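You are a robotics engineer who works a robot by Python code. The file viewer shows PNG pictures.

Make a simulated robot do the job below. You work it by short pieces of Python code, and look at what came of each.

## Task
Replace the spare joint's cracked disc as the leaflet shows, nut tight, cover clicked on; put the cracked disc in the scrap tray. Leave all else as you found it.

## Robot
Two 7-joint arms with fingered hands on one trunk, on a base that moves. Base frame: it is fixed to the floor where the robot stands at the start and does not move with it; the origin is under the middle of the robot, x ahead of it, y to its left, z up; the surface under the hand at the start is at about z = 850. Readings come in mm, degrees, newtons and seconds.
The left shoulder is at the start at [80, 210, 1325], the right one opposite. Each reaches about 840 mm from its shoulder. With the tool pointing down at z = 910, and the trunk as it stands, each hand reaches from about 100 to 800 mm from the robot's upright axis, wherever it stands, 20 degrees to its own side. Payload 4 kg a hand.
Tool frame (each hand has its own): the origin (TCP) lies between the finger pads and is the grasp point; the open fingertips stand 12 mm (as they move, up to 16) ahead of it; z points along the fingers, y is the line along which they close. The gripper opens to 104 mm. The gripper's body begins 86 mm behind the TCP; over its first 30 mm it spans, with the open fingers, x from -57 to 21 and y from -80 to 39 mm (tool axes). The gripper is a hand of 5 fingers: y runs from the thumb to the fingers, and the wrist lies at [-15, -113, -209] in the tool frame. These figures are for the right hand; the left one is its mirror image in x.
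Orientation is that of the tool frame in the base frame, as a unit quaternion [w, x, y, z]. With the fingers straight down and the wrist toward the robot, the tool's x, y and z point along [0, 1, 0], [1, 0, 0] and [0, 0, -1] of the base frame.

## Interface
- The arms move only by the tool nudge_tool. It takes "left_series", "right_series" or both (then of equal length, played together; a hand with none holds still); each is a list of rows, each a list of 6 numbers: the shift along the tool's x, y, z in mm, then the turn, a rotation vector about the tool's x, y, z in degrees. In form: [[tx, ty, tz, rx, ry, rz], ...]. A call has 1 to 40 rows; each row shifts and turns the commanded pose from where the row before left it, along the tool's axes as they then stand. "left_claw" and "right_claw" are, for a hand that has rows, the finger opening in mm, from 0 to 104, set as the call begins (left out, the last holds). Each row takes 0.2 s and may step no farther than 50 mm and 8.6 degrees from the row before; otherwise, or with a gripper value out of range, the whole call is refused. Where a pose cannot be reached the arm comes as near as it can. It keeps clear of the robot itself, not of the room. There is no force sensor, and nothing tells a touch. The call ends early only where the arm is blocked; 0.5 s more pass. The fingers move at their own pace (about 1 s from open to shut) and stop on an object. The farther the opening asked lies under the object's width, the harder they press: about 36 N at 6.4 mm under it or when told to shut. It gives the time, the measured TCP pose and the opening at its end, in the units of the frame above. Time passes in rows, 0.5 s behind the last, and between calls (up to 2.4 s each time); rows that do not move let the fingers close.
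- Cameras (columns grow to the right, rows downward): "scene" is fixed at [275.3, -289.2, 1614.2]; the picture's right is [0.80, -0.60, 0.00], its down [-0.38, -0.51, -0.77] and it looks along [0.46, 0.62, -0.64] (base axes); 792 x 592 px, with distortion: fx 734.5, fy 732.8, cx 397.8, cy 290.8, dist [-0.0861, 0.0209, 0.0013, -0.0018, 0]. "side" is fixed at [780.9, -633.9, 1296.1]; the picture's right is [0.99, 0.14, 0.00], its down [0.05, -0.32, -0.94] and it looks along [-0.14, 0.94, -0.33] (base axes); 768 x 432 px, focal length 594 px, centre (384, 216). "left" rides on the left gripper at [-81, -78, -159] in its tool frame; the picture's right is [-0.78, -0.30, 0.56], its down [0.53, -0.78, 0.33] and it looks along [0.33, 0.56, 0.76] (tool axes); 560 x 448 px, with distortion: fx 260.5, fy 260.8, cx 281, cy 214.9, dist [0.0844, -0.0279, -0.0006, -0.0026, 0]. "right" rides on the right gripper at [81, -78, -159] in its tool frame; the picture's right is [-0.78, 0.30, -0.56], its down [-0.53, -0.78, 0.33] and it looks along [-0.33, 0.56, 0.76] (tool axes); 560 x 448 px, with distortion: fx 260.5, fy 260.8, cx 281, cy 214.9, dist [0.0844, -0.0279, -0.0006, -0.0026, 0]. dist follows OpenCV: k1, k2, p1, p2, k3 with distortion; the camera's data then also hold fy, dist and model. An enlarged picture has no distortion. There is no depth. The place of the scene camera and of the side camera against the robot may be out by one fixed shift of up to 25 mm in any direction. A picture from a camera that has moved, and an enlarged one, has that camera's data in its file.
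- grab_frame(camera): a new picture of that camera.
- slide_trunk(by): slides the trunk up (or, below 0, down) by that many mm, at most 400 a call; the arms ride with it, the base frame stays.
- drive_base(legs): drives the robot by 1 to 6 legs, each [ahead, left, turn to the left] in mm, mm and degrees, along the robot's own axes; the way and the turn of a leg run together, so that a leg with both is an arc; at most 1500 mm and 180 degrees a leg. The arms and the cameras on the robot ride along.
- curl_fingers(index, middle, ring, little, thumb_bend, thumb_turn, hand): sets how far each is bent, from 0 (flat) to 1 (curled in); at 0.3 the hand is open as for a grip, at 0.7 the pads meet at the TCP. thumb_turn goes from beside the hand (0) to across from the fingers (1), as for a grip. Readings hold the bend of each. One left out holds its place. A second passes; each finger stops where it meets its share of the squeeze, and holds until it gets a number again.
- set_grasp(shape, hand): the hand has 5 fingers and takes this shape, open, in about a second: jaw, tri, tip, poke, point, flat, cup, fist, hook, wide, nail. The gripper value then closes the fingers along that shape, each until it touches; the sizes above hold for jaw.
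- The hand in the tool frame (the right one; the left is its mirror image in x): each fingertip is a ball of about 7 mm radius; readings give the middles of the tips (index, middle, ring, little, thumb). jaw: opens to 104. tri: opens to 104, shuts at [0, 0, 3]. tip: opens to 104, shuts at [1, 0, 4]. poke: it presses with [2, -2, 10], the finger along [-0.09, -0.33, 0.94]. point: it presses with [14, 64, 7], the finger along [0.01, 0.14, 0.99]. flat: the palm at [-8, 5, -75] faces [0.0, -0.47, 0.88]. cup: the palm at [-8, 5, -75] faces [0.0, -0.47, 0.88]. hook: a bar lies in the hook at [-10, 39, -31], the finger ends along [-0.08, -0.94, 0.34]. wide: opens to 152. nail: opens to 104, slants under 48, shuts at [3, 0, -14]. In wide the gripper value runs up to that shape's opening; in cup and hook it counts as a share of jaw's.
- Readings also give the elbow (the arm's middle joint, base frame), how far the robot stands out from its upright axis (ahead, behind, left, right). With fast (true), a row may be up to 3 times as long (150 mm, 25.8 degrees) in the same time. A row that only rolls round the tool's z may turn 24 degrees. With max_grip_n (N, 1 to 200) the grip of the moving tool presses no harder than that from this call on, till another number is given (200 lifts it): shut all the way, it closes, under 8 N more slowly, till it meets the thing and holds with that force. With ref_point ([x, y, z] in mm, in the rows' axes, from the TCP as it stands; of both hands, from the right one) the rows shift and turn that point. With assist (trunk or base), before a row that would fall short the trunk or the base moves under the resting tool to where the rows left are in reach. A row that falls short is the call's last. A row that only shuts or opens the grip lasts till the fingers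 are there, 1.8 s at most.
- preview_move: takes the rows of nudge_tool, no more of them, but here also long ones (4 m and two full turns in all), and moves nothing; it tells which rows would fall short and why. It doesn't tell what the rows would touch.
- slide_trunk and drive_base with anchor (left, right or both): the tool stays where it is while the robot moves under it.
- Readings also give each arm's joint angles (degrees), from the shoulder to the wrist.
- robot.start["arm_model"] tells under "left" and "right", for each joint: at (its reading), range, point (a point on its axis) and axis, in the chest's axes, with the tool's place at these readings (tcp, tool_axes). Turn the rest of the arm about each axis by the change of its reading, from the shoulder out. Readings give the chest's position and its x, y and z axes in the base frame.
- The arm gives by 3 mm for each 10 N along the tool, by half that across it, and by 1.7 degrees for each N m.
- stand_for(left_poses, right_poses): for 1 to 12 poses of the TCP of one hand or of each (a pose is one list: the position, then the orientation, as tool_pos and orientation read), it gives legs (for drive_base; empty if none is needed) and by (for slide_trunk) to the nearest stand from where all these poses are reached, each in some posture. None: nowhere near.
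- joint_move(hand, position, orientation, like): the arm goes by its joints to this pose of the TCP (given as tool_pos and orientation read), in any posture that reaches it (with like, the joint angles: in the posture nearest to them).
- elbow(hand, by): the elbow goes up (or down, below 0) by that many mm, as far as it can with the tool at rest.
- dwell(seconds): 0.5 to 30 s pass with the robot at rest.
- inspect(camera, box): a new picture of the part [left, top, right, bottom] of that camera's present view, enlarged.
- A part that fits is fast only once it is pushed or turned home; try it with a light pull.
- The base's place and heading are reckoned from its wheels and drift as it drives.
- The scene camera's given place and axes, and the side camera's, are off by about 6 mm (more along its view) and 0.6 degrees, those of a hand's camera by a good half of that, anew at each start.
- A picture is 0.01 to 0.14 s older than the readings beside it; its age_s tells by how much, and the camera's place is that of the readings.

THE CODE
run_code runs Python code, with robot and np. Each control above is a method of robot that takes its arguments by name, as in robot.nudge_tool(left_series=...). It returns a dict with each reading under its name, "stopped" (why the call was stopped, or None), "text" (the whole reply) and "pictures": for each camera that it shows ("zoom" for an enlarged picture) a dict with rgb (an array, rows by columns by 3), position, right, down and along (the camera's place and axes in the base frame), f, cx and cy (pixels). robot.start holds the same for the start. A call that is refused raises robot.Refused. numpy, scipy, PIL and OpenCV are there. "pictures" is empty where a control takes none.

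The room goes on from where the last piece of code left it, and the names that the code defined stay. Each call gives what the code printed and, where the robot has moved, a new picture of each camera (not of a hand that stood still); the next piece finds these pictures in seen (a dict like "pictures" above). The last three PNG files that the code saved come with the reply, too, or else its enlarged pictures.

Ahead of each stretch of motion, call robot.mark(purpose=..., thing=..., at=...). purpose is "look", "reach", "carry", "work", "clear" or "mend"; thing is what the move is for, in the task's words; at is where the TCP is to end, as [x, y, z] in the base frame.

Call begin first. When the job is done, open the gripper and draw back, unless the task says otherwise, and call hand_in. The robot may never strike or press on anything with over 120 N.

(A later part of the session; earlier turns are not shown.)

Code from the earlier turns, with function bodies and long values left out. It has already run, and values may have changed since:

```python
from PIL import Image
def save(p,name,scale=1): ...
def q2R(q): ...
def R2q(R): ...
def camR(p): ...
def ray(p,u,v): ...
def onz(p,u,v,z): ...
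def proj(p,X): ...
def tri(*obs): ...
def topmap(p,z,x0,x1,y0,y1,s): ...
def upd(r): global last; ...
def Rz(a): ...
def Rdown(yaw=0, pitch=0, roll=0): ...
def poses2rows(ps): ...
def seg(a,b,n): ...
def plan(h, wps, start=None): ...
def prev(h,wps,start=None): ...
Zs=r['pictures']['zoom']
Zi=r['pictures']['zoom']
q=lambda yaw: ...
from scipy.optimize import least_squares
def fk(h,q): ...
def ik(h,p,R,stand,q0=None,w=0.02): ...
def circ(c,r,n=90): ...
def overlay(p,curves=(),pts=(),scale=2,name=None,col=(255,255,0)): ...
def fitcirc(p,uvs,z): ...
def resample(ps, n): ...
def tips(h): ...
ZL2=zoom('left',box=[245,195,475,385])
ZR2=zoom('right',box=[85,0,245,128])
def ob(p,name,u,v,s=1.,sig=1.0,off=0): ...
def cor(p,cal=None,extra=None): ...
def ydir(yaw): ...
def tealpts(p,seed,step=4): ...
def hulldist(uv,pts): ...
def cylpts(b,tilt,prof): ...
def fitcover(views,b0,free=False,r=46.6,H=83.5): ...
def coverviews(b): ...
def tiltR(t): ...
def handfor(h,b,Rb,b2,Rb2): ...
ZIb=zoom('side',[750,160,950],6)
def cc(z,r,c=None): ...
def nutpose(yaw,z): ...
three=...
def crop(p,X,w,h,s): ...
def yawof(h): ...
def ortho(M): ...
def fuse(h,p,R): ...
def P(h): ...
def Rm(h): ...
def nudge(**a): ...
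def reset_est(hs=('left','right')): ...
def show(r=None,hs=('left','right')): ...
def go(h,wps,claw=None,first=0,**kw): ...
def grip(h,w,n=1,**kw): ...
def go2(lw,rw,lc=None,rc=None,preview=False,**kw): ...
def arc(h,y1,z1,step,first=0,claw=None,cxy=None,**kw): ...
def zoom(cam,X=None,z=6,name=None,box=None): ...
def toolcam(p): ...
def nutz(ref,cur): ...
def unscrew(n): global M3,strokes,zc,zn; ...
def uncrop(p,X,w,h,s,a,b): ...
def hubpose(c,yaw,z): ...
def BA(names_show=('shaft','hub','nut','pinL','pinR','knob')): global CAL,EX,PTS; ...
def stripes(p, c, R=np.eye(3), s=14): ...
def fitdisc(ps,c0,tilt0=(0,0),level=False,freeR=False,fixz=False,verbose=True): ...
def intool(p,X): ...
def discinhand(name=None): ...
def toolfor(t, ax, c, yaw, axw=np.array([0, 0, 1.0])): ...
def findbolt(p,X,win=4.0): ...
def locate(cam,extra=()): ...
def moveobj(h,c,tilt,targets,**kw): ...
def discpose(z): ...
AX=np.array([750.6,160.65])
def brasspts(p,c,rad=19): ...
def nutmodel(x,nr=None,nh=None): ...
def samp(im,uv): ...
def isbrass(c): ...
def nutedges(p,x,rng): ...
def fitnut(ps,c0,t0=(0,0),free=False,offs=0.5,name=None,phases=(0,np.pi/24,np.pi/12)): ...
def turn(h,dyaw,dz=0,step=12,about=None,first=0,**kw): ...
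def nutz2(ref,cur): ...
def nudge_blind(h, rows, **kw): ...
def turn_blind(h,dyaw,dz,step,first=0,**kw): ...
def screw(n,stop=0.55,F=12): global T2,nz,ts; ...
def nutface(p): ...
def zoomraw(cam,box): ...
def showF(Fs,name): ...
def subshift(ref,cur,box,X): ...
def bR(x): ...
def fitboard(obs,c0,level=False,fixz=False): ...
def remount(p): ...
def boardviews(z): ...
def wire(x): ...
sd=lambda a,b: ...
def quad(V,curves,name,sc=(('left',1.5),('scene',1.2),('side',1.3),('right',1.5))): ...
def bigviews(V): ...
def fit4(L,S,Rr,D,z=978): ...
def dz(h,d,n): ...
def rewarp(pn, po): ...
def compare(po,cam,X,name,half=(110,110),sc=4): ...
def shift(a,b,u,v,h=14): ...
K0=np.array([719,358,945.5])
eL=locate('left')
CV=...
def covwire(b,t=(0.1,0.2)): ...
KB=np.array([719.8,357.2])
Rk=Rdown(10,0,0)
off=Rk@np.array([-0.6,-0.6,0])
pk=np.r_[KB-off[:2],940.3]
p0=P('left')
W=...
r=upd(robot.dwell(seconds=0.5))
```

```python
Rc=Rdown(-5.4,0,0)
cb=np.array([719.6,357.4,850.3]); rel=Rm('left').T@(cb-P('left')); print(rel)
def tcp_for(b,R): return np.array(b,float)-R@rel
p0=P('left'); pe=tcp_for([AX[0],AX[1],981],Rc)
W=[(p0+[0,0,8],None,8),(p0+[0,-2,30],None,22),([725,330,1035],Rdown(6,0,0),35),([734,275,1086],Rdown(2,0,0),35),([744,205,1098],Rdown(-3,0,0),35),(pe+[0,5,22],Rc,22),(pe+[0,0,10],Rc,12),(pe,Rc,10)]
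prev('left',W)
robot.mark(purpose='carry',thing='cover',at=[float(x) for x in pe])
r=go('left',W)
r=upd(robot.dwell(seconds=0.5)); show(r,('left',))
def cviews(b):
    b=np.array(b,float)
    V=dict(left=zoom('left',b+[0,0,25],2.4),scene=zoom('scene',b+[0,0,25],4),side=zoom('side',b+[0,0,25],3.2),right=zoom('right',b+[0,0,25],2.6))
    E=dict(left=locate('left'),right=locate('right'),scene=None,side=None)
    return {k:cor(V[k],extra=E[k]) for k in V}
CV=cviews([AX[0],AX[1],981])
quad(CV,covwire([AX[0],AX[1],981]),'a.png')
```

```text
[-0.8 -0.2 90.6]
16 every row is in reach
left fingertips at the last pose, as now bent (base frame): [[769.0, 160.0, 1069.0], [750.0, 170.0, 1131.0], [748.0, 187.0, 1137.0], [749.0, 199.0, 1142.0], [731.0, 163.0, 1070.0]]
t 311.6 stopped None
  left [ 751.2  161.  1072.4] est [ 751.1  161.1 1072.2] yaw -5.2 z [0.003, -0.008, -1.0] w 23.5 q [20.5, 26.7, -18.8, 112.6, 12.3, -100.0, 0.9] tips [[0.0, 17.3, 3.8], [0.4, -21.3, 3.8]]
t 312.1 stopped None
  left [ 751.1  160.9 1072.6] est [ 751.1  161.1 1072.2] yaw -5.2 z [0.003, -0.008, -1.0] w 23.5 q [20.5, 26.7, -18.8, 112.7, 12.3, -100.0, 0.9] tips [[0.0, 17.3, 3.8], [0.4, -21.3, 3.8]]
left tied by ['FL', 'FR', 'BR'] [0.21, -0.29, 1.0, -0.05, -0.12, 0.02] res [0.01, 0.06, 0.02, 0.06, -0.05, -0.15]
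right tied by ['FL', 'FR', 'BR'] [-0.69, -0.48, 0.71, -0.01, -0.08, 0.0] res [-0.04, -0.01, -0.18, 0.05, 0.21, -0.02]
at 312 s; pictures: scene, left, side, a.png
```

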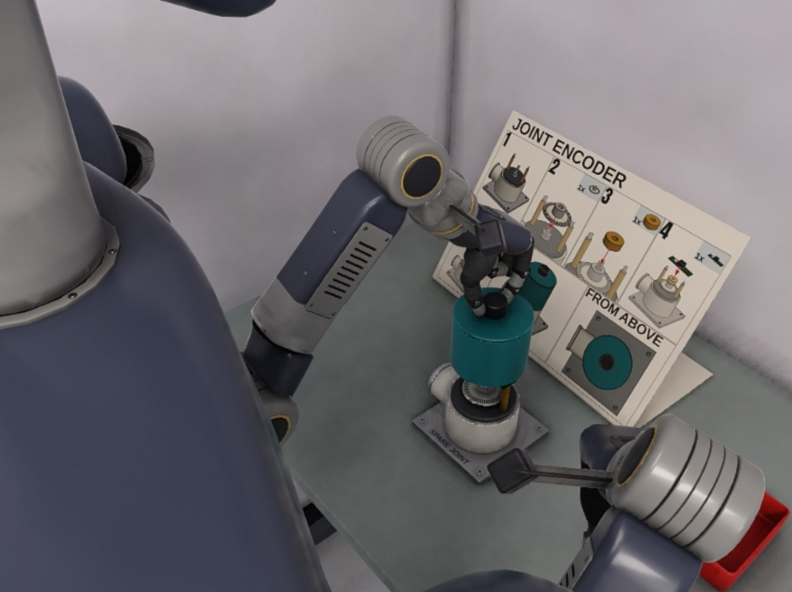

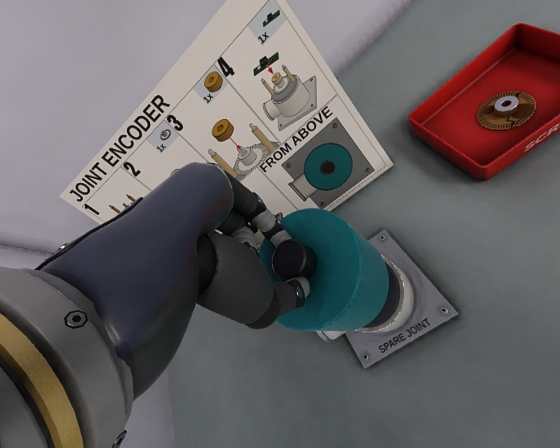

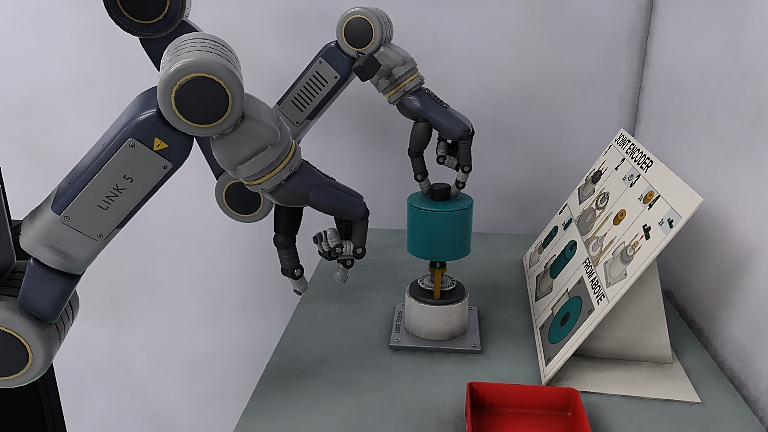

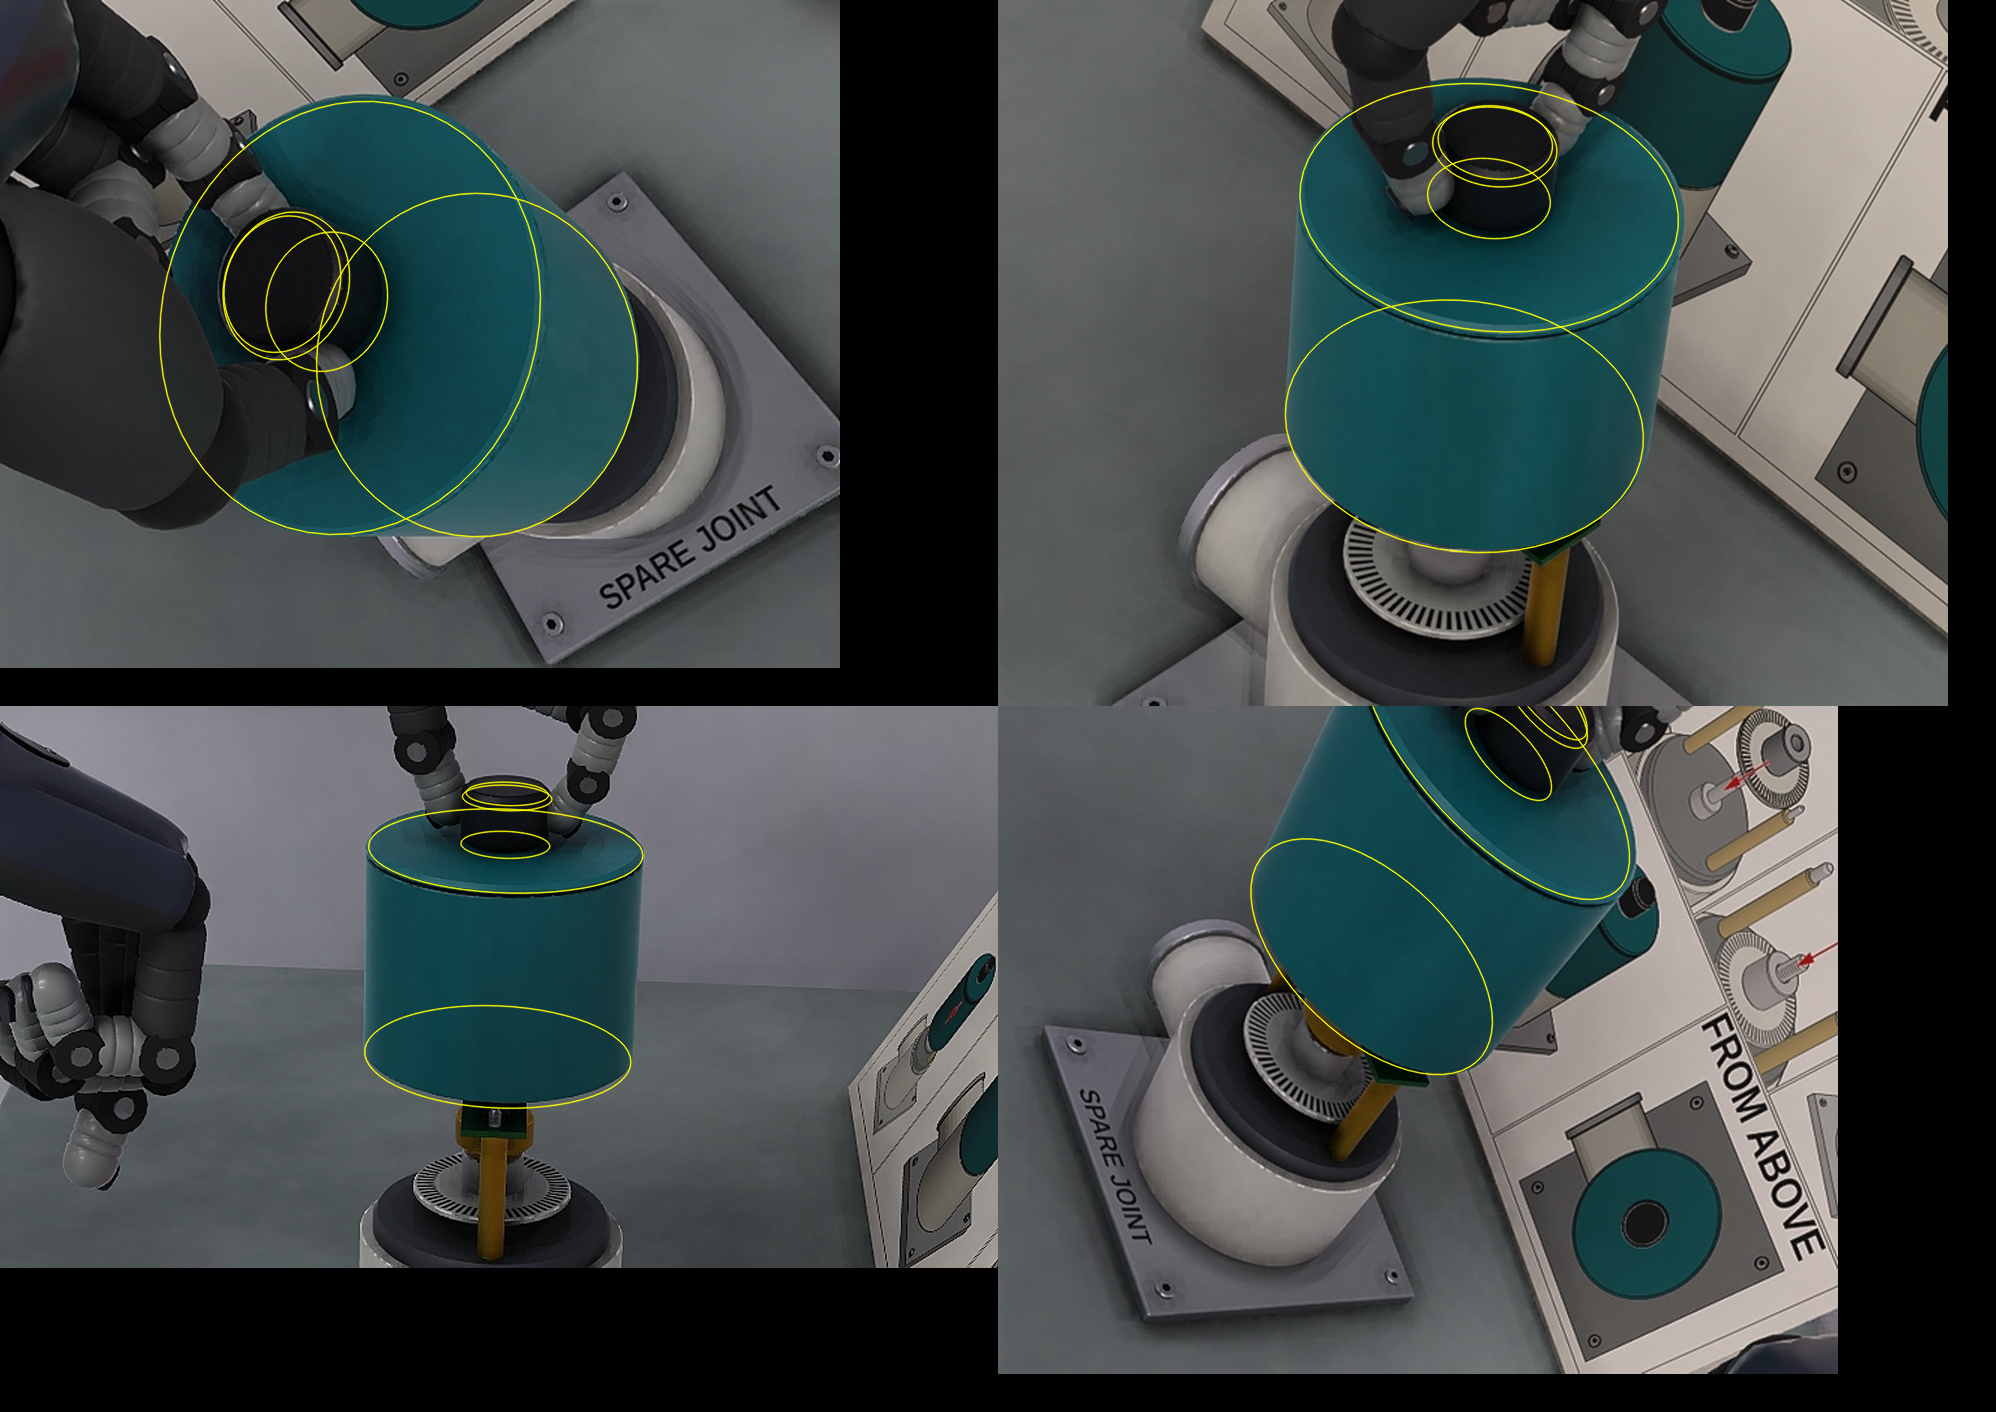

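```python
def teal(rgb):
    a=rgb.astype(np.float32); return ((a[...,1]+a[...,2])/2-a[...,0])/((a[...,1]+a[...,2])/2+8)
from scipy.spatial import ConvexHull
from scipy.ndimage import map_coordinates
def covsil(p,x,r,H):
    X=np.vstack(cylpts(x[:3],x[3:5],[(r,0),(r,H-1.5),(r-1.5,H)])); uv=proj(p,X); h=ConvexHull(uv); return uv[h.vertices]
def edgepts(p,x,r,H,w=9):
    T=teal(p['rgb']); S=covsil(p,x,r,H); S=np.vstack([S,S[:1]]); out=[]
    L=np.r_[0,np.cumsum(np.linalg.norm(np.diff(S,axis=0),axis=1))]; c=S.mean(0)
    for s in np.arange(0,L[-1],5):
        i=min(np.searchsorted(L,s,side='right')-1,len(S)-2); d=(S[i+1]-S[i]); d=d/np.linalg.norm(d); q=S[i]+d*(s-L[i]); n=np.array([d[1],-d[0]]); n*=np.sign(n@(q-c))
        t=np.arange(-w,w+.01,.25); Q=q+t[:,None]*n
        if Q.min()<1 or Q[:,0].max()>T.shape[1]-2 or Q[:,1].max()>T.shape[0]-2: continue
        a=p['rgb'].astype(np.float32); ch=map_coordinates((a[...,1]+a[...,2])/2-a[...,0],[Q[:,1],Q[:,0]],order=1); v=map_coordinates(T,[Q[:,1],Q[:,0]],order=1)
        if v[:6].min()<0.25 or v[-8:].max()>0.2: continue
        k=np.where(v>0.2)[0].max(); hi=ch[max(k-10,0):max(k-5,1)].mean(); lo=ch[min(k+8,len(ch)-2):].mean(); kk=np.where(ch>(hi+lo)/2)[0]
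        if len(kk): out.append(Q[kk.max()]+n*0.125)
    return np.array(out)
def fitcov(V,x0,r=46.5,H=77,free=False,use=None):
    x=np.r_[x0[:5],[r,H] if free else []]; ks=use or list(V)
    for it,w in enumerate((12,8)):
        rr,HH=(x[5],x[6]) if free else (r,H)
        data=[(V[k],edgepts(V[k],x,rr,HH,w)) for k in ks]; data=[d for d in data if len(d[1])]
        def f(x):
            rr,HH=(x[5],x[6]) if free else (r,H)
            X=np.vstack(cylpts(x[:3],x[3:5],[(rr,0),(rr,HH-1.5),(rr-1.5,HH)]))
            return np.concatenate([hulldist(proj(p,X),pts)*((x[:3]+[0,0,40]-p['position'])@p['along'])/p['f'] for p,pts in data])
        x=least_squares(f,x,loss='cauchy',f_scale=0.4).x
    print('bottom',np.round(x[:3],2).tolist(),'tilt',np.round(x[3:5],2).tolist(),np.round(x[5:],2).tolist(),'med %.2f'%np.median(np.abs(f(x))),[len(d[1]) for d in data]); return x
x0=np.r_[AX[:2],982,0,0]
xc=fitcov(CV,x0,free=True)
for k in CV: fitcov(CV,x0,r=xc[5],H=xc[6],use=[j for j in CV if j!=k])
def covw(x,r=None,H=None):
    r=r or RC; H=H or HC
    return cylpts(x[:3],x[3:5],[(r,0),(r,H-1.5),(r-1.5,H),(15,H),(15,H+16.6)])
RC,HC=xc[5],xc[6]
quad(CV,covw(xc)+[circ([AX[0],AX[1],921.5],42.5),circ([AX[0],AX[1],914.3],46.5)],'a.png')
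```

```text
bottom [750.97, 159.72, 983.53] tilt [0.06, -0.29] [46.94, 75.92] med 0.14 [155, 184, 128, 93]
bottom [750.81, 159.5, 983.57] tilt [-0.12, -0.2] [] med 0.17 [185, 129, 93]
bottom [751.02, 159.68, 983.55] tilt [0.03, -0.29] [] med 0.13 [155, 128, 93]
bottom [751.03, 159.76, 983.46] tilt [0.06, -0.25] [] med 0.13 [154, 183, 93]
bottom [750.92, 159.8, 983.51] tilt [0.14, -0.3] [] med 0.13 [155, 184, 129]
at 312 s; pictures: a.png
```

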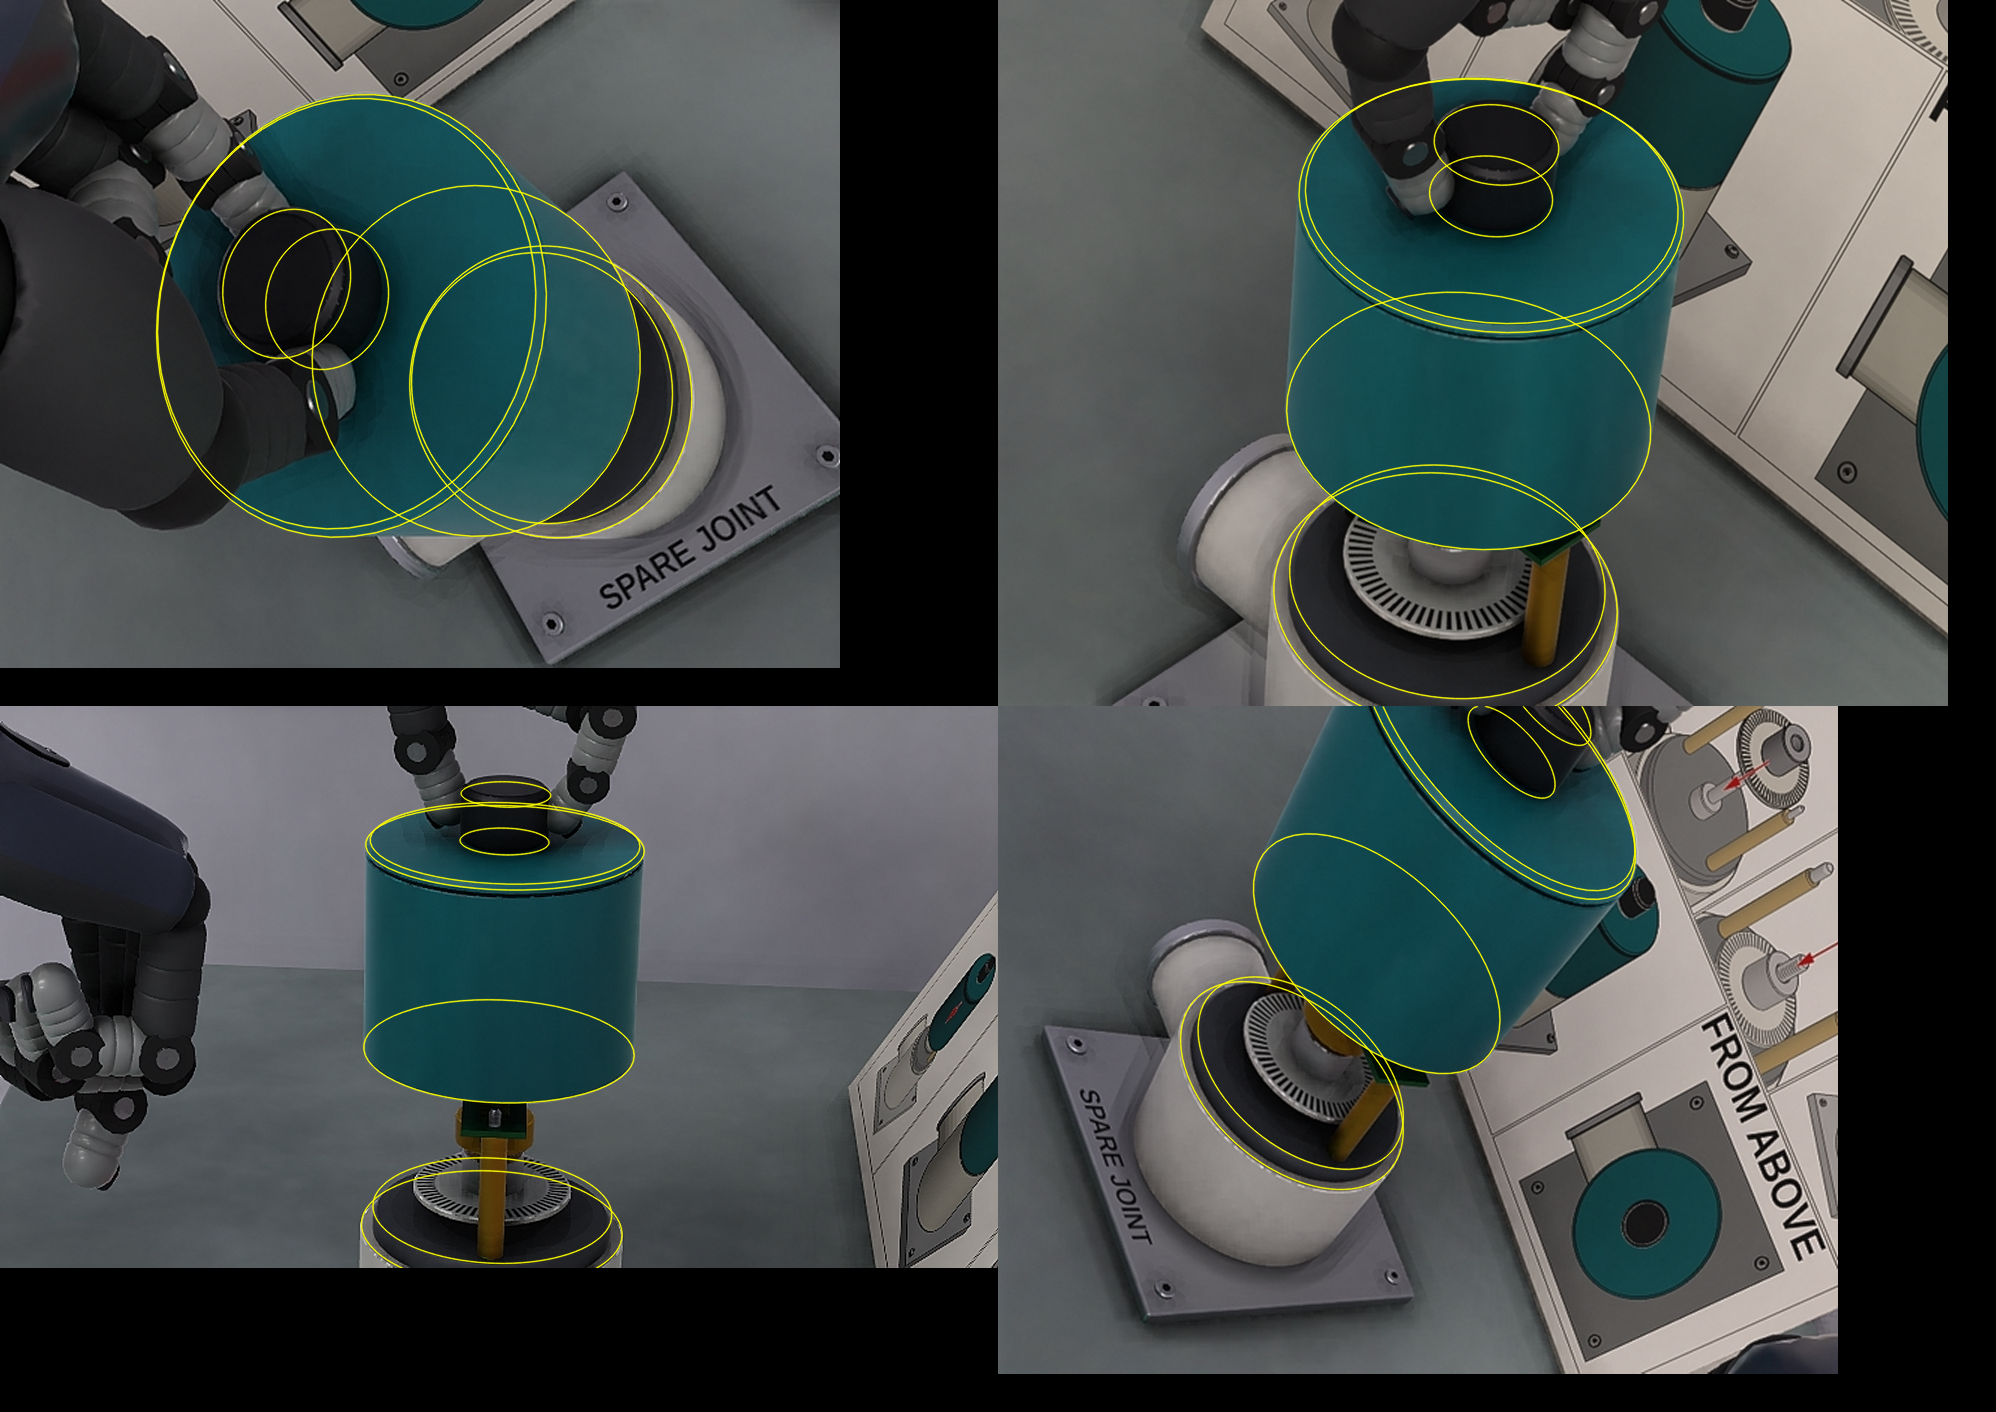

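```python
ims=[]
names=['Zs','Zi','ZI2','ZS2','pc','ZR2','ZL2','ZC0']
for n in names:
    p=globals()[n]; print(n,p.get('cam'),p['rgb'].shape,round(p['f']))
    ims.append(np.array(Image.fromarray(p['rgb']).resize((480,int(480*p['rgb'].shape[0]/p['rgb'].shape[1])))))
o=np.zeros((800,1920,3),np.uint8)
for n,i in enumerate(ims): o[(n//4)*400:(n//4)*400+i.shape[0],(n%4)*480:(n%4)*480+480]=i[:400]
Image.fromarray(o).save('a.png')
```

```text
Zs scene (588, 792, 3) 2501
Zi side (432, 768, 3) 1831
ZI2 side (432, 768, 3) 3205
ZS2 scene (588, 792, 3) 4322
pc scene (588, 792, 3) 4311
ZR2 right (445, 560, 3) 947
ZL2 left (445, 560, 3) 628
ZC0 left (445, 560, 3) 817
at 312 s; pictures: a.png
```

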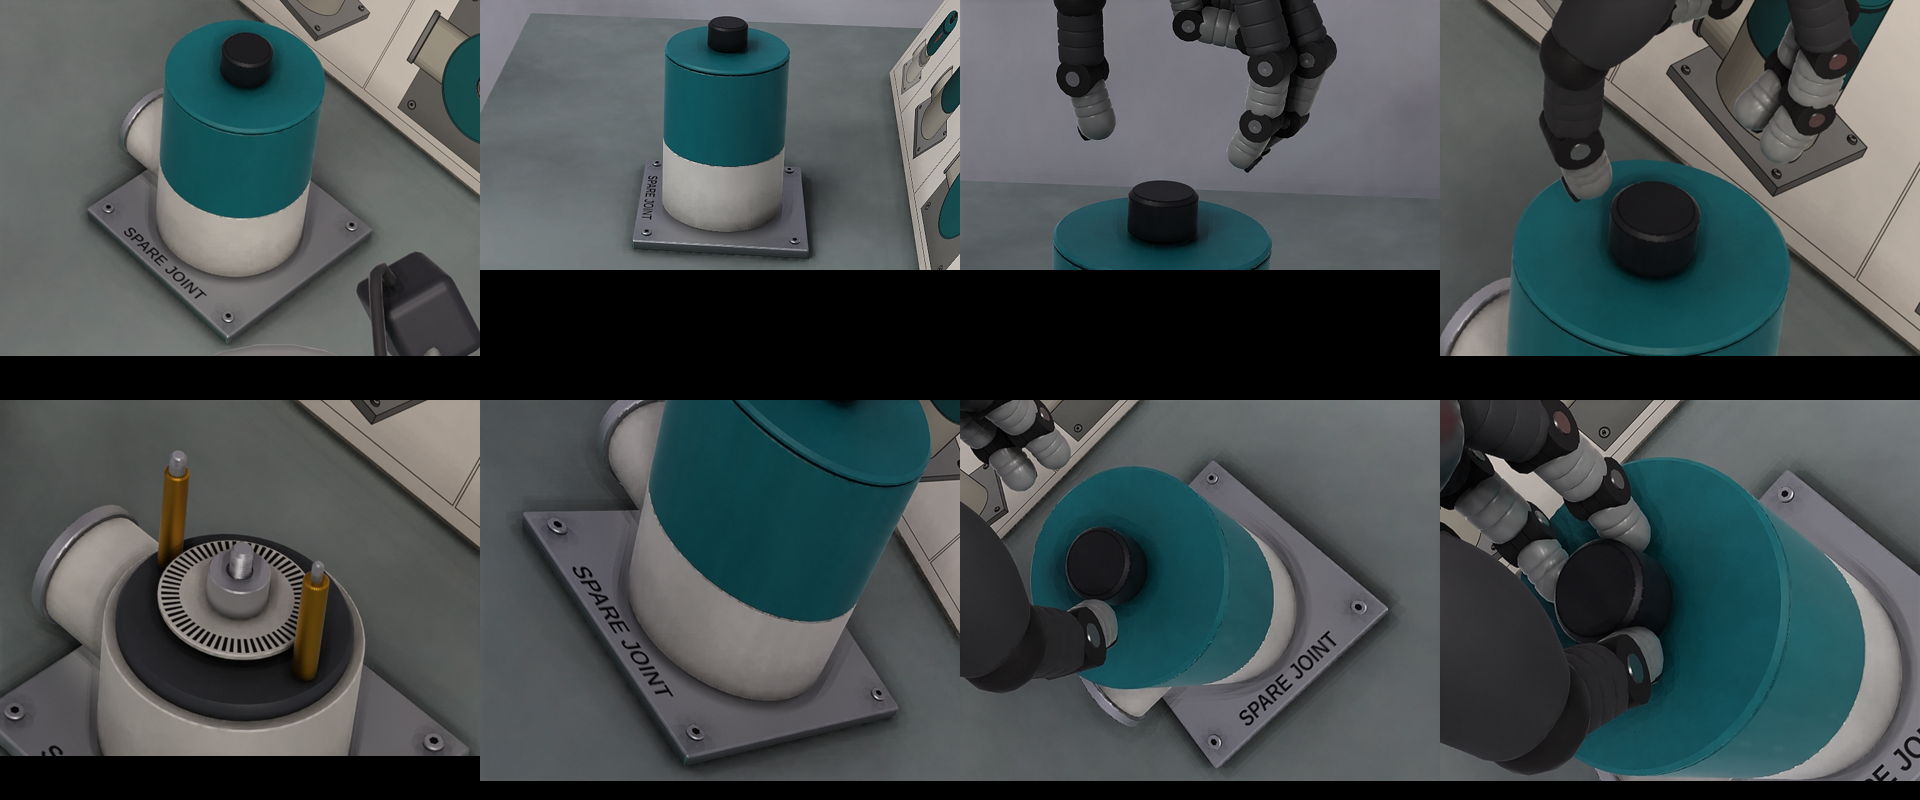

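```python
V0=dict(scene=cor(Zs),side=cor(Zi))
xs=fitcov(V0,np.r_[AX[:2],915,0,0],r=RC,H=HC)
fitcov(V0,np.r_[AX[:2],915,0,0],free=True)
fitcov(CV,x0,r=RC,H=HC,use=['scene','side'])
V0['left']=cor(ZL2); V0['right']=cor(ZR2)
fitcov(V0,np.r_[AX[:2],915,0,0],r=RC,H=HC)
```

```text
bottom [750.49, 160.48, 913.76] tilt [-0.3, 0.15] [] med 0.13 [197, 137]
bottom [750.51, 160.53, 913.85] tilt [-0.19, 0.12] [46.96, 75.76] med 0.13 [197, 137]
bottom [750.73, 159.63, 983.47] tilt [-0.08, -0.17] [] med 0.17 [184, 129]
bottom [750.25, 160.38, 913.85] tilt [-0.19, 0.36] [] med 0.21 [197, 137, 153, 136]
at 312 s; pictures: none, as the robot has not moved
```

```python
ST=np.array([750.5,160.55]); TT=np.array([-0.15,0.15])
def covto(x,z): return handfor('left',x[:3],tiltR(x[3:5]),[ST[0]+(z-914)*0.0026,ST[1]+(z-914)*0.001,z],tiltR(TT))
xc=np.r_[750.85,159.68,983.5,0.0,-0.25]
p1,R1=covto(xc,976); p2,R2=covto(xc,963)
robot.mark(purpose='carry',thing='cover',at=[float(x) for x in p2])
r=go('left',[(p1,R1,4),(p2,R2,4.5)])
CV=cviews([AX[0],AX[1],963])
xc=fitcov(CV,np.r_[ST,963,TT],r=RC,H=HC)
quad(CV,covw(xc),'a.png')
```

```text
t 313.4 stopped None
  left [ 750.6  162.3 1053.1] est [ 751.5  162.4 1052.4] yaw -5.1 z [-0.004, -0.008, -1.0] w 23.5 q [21.0, 23.4, -19.2, 111.7, 11.1, -96.6, -0.5] tips [[0.0, 17.3, 3.8], [0.8, -21.4, 3.7]]
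left tied by ['FL', 'FR', 'BR'] [0.03, 0.11, 0.61, 0.03, -0.05, -0.03] res [-0.0, 0.02, -0.01, 0.07, -0.01, -0.1]
right tied by ['FL', 'FR', 'BR'] [-0.68, -0.48, 0.69, -0.01, -0.08, 0.0] res [-0.03, -0.02, -0.18, 0.05, 0.2, -0.02]
bottom [749.6, 161.73, 962.81] tilt [0.43, 0.15] [] med 0.20 [155, 209, 133, 101]
at 313 s; pictures: scene, left, side, a.png
```

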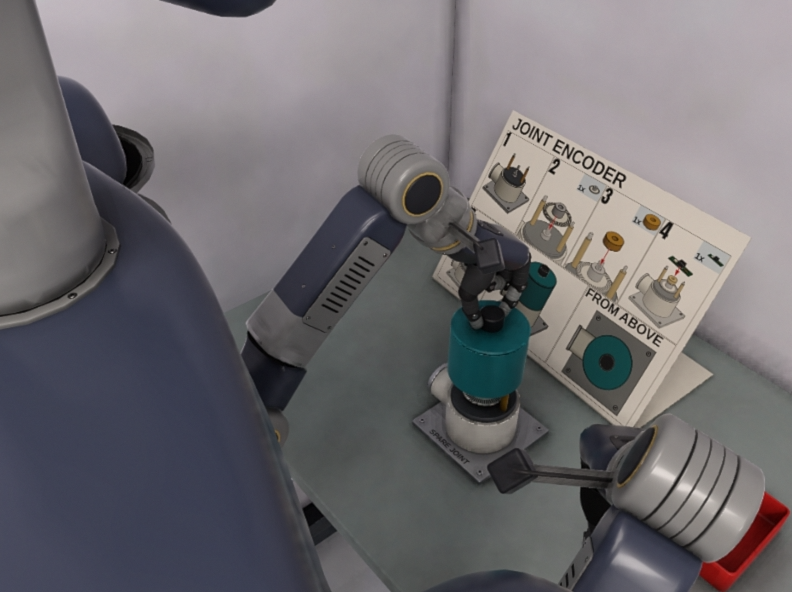

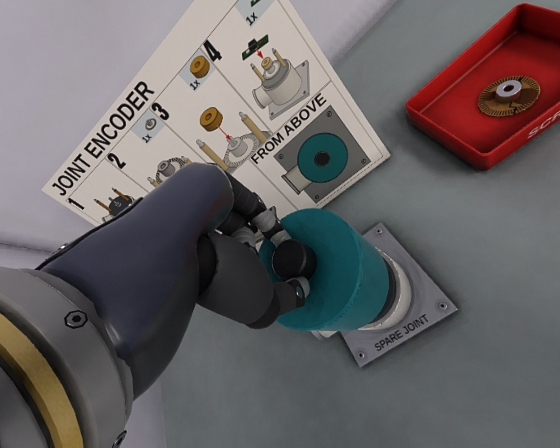

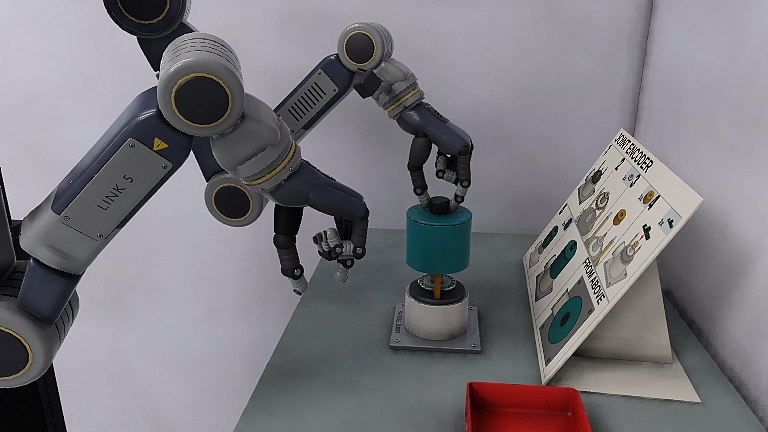

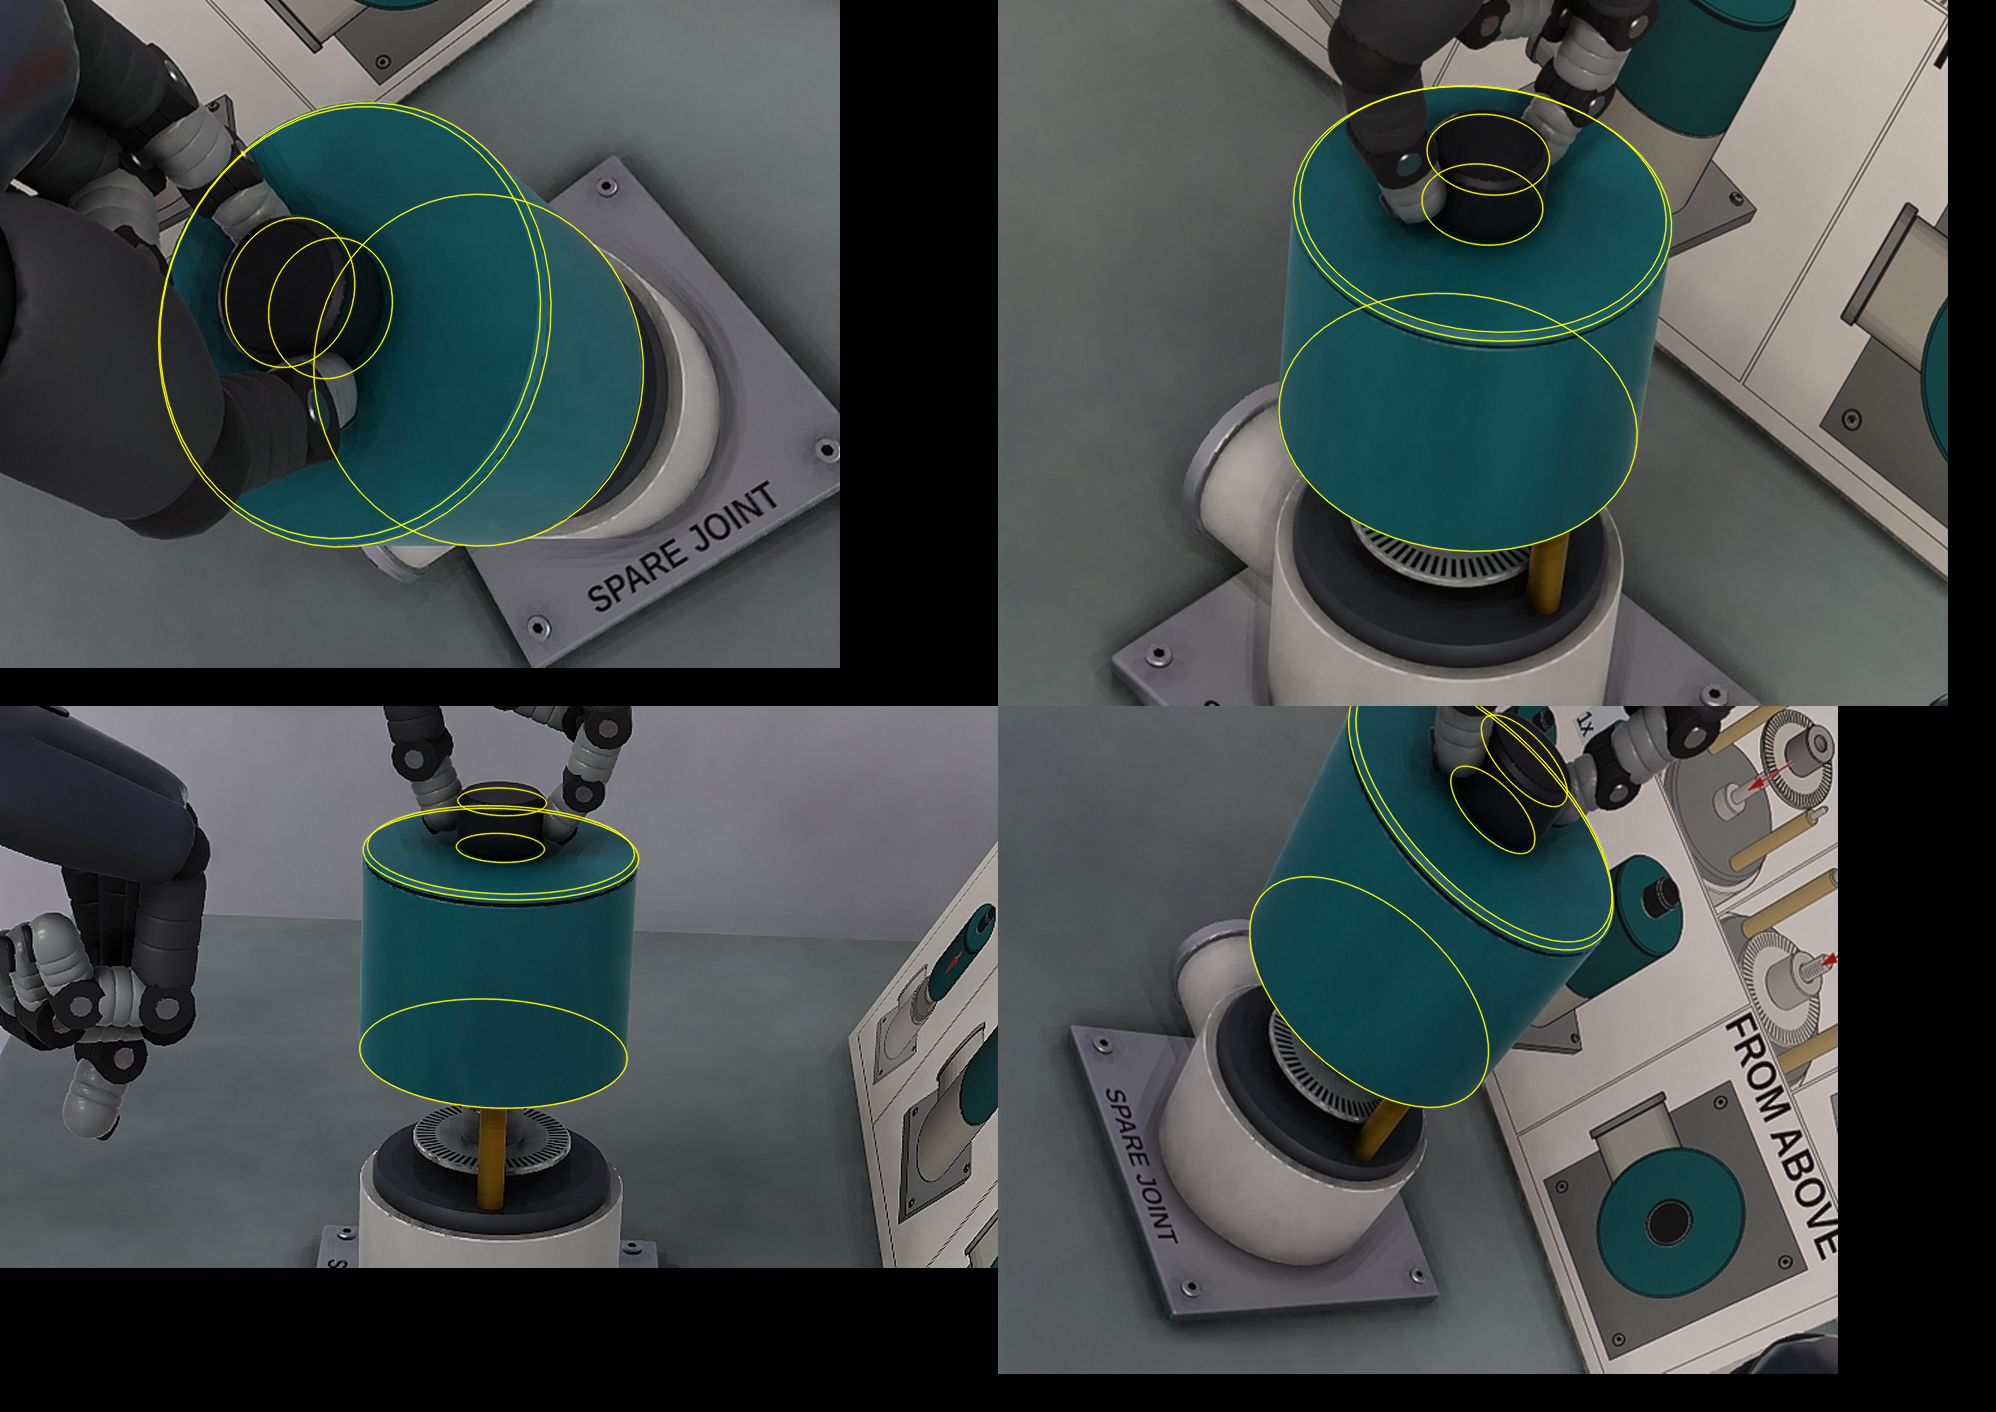

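```python
p1,R1=covto(xc,955); p2,R2=covto(xc,931); p3,R3=covto(xc,924)
robot.mark(purpose='carry',thing='cover',at=[float(x) for x in p3])
r=go('left',[(p1,R1,8),(p2,R2,8),(p3,R3,3.5)])
CV=cviews([AX[0],AX[1],924])
xc=fitcov(CV,np.r_[ST,924,TT],r=RC,H=HC)
fitcov(CV,xc,r=RC,H=HC,use=['scene','side'])
quad(CV,covw(xc),'a.png')
```

```text
t 315.4 stopped None
  left [ 753.8  162.3 1014.7] est [ 753.4  162.3 1014.2] yaw -5.0 z [-0.004, -0.017, -1.0] w 23.1 q [21.8, 17.7, -19.2, 108.9, 10.3, -88.6, -2.8] tips [[0.0, 17.3, 3.8], [-0.2, -20.8, 3.5]]
left tied by ['FL', 'FR', 'BR'] [0.09, 0.03, 0.25, -0.0, -0.04, -0.08] res [0.02, 0.01, -0.07, 0.08, 0.04, -0.09]
right tied by ['FL', 'FR', 'BR'] [-0.61, -0.44, 0.57, -0.01, -0.09, 0.03] res [-0.01, -0.01, -0.17, 0.09, 0.18, -0.07]
bottom [751.15, 160.59, 924.03] tilt [-0.19, 0.35] [] med 0.16 [154, 205, 131, 116]
bottom [750.96, 160.34, 924.01] tilt [-0.58, 0.45] [] med 0.16 [204, 130]
at 315 s; pictures: scene, left, side, a.png
```

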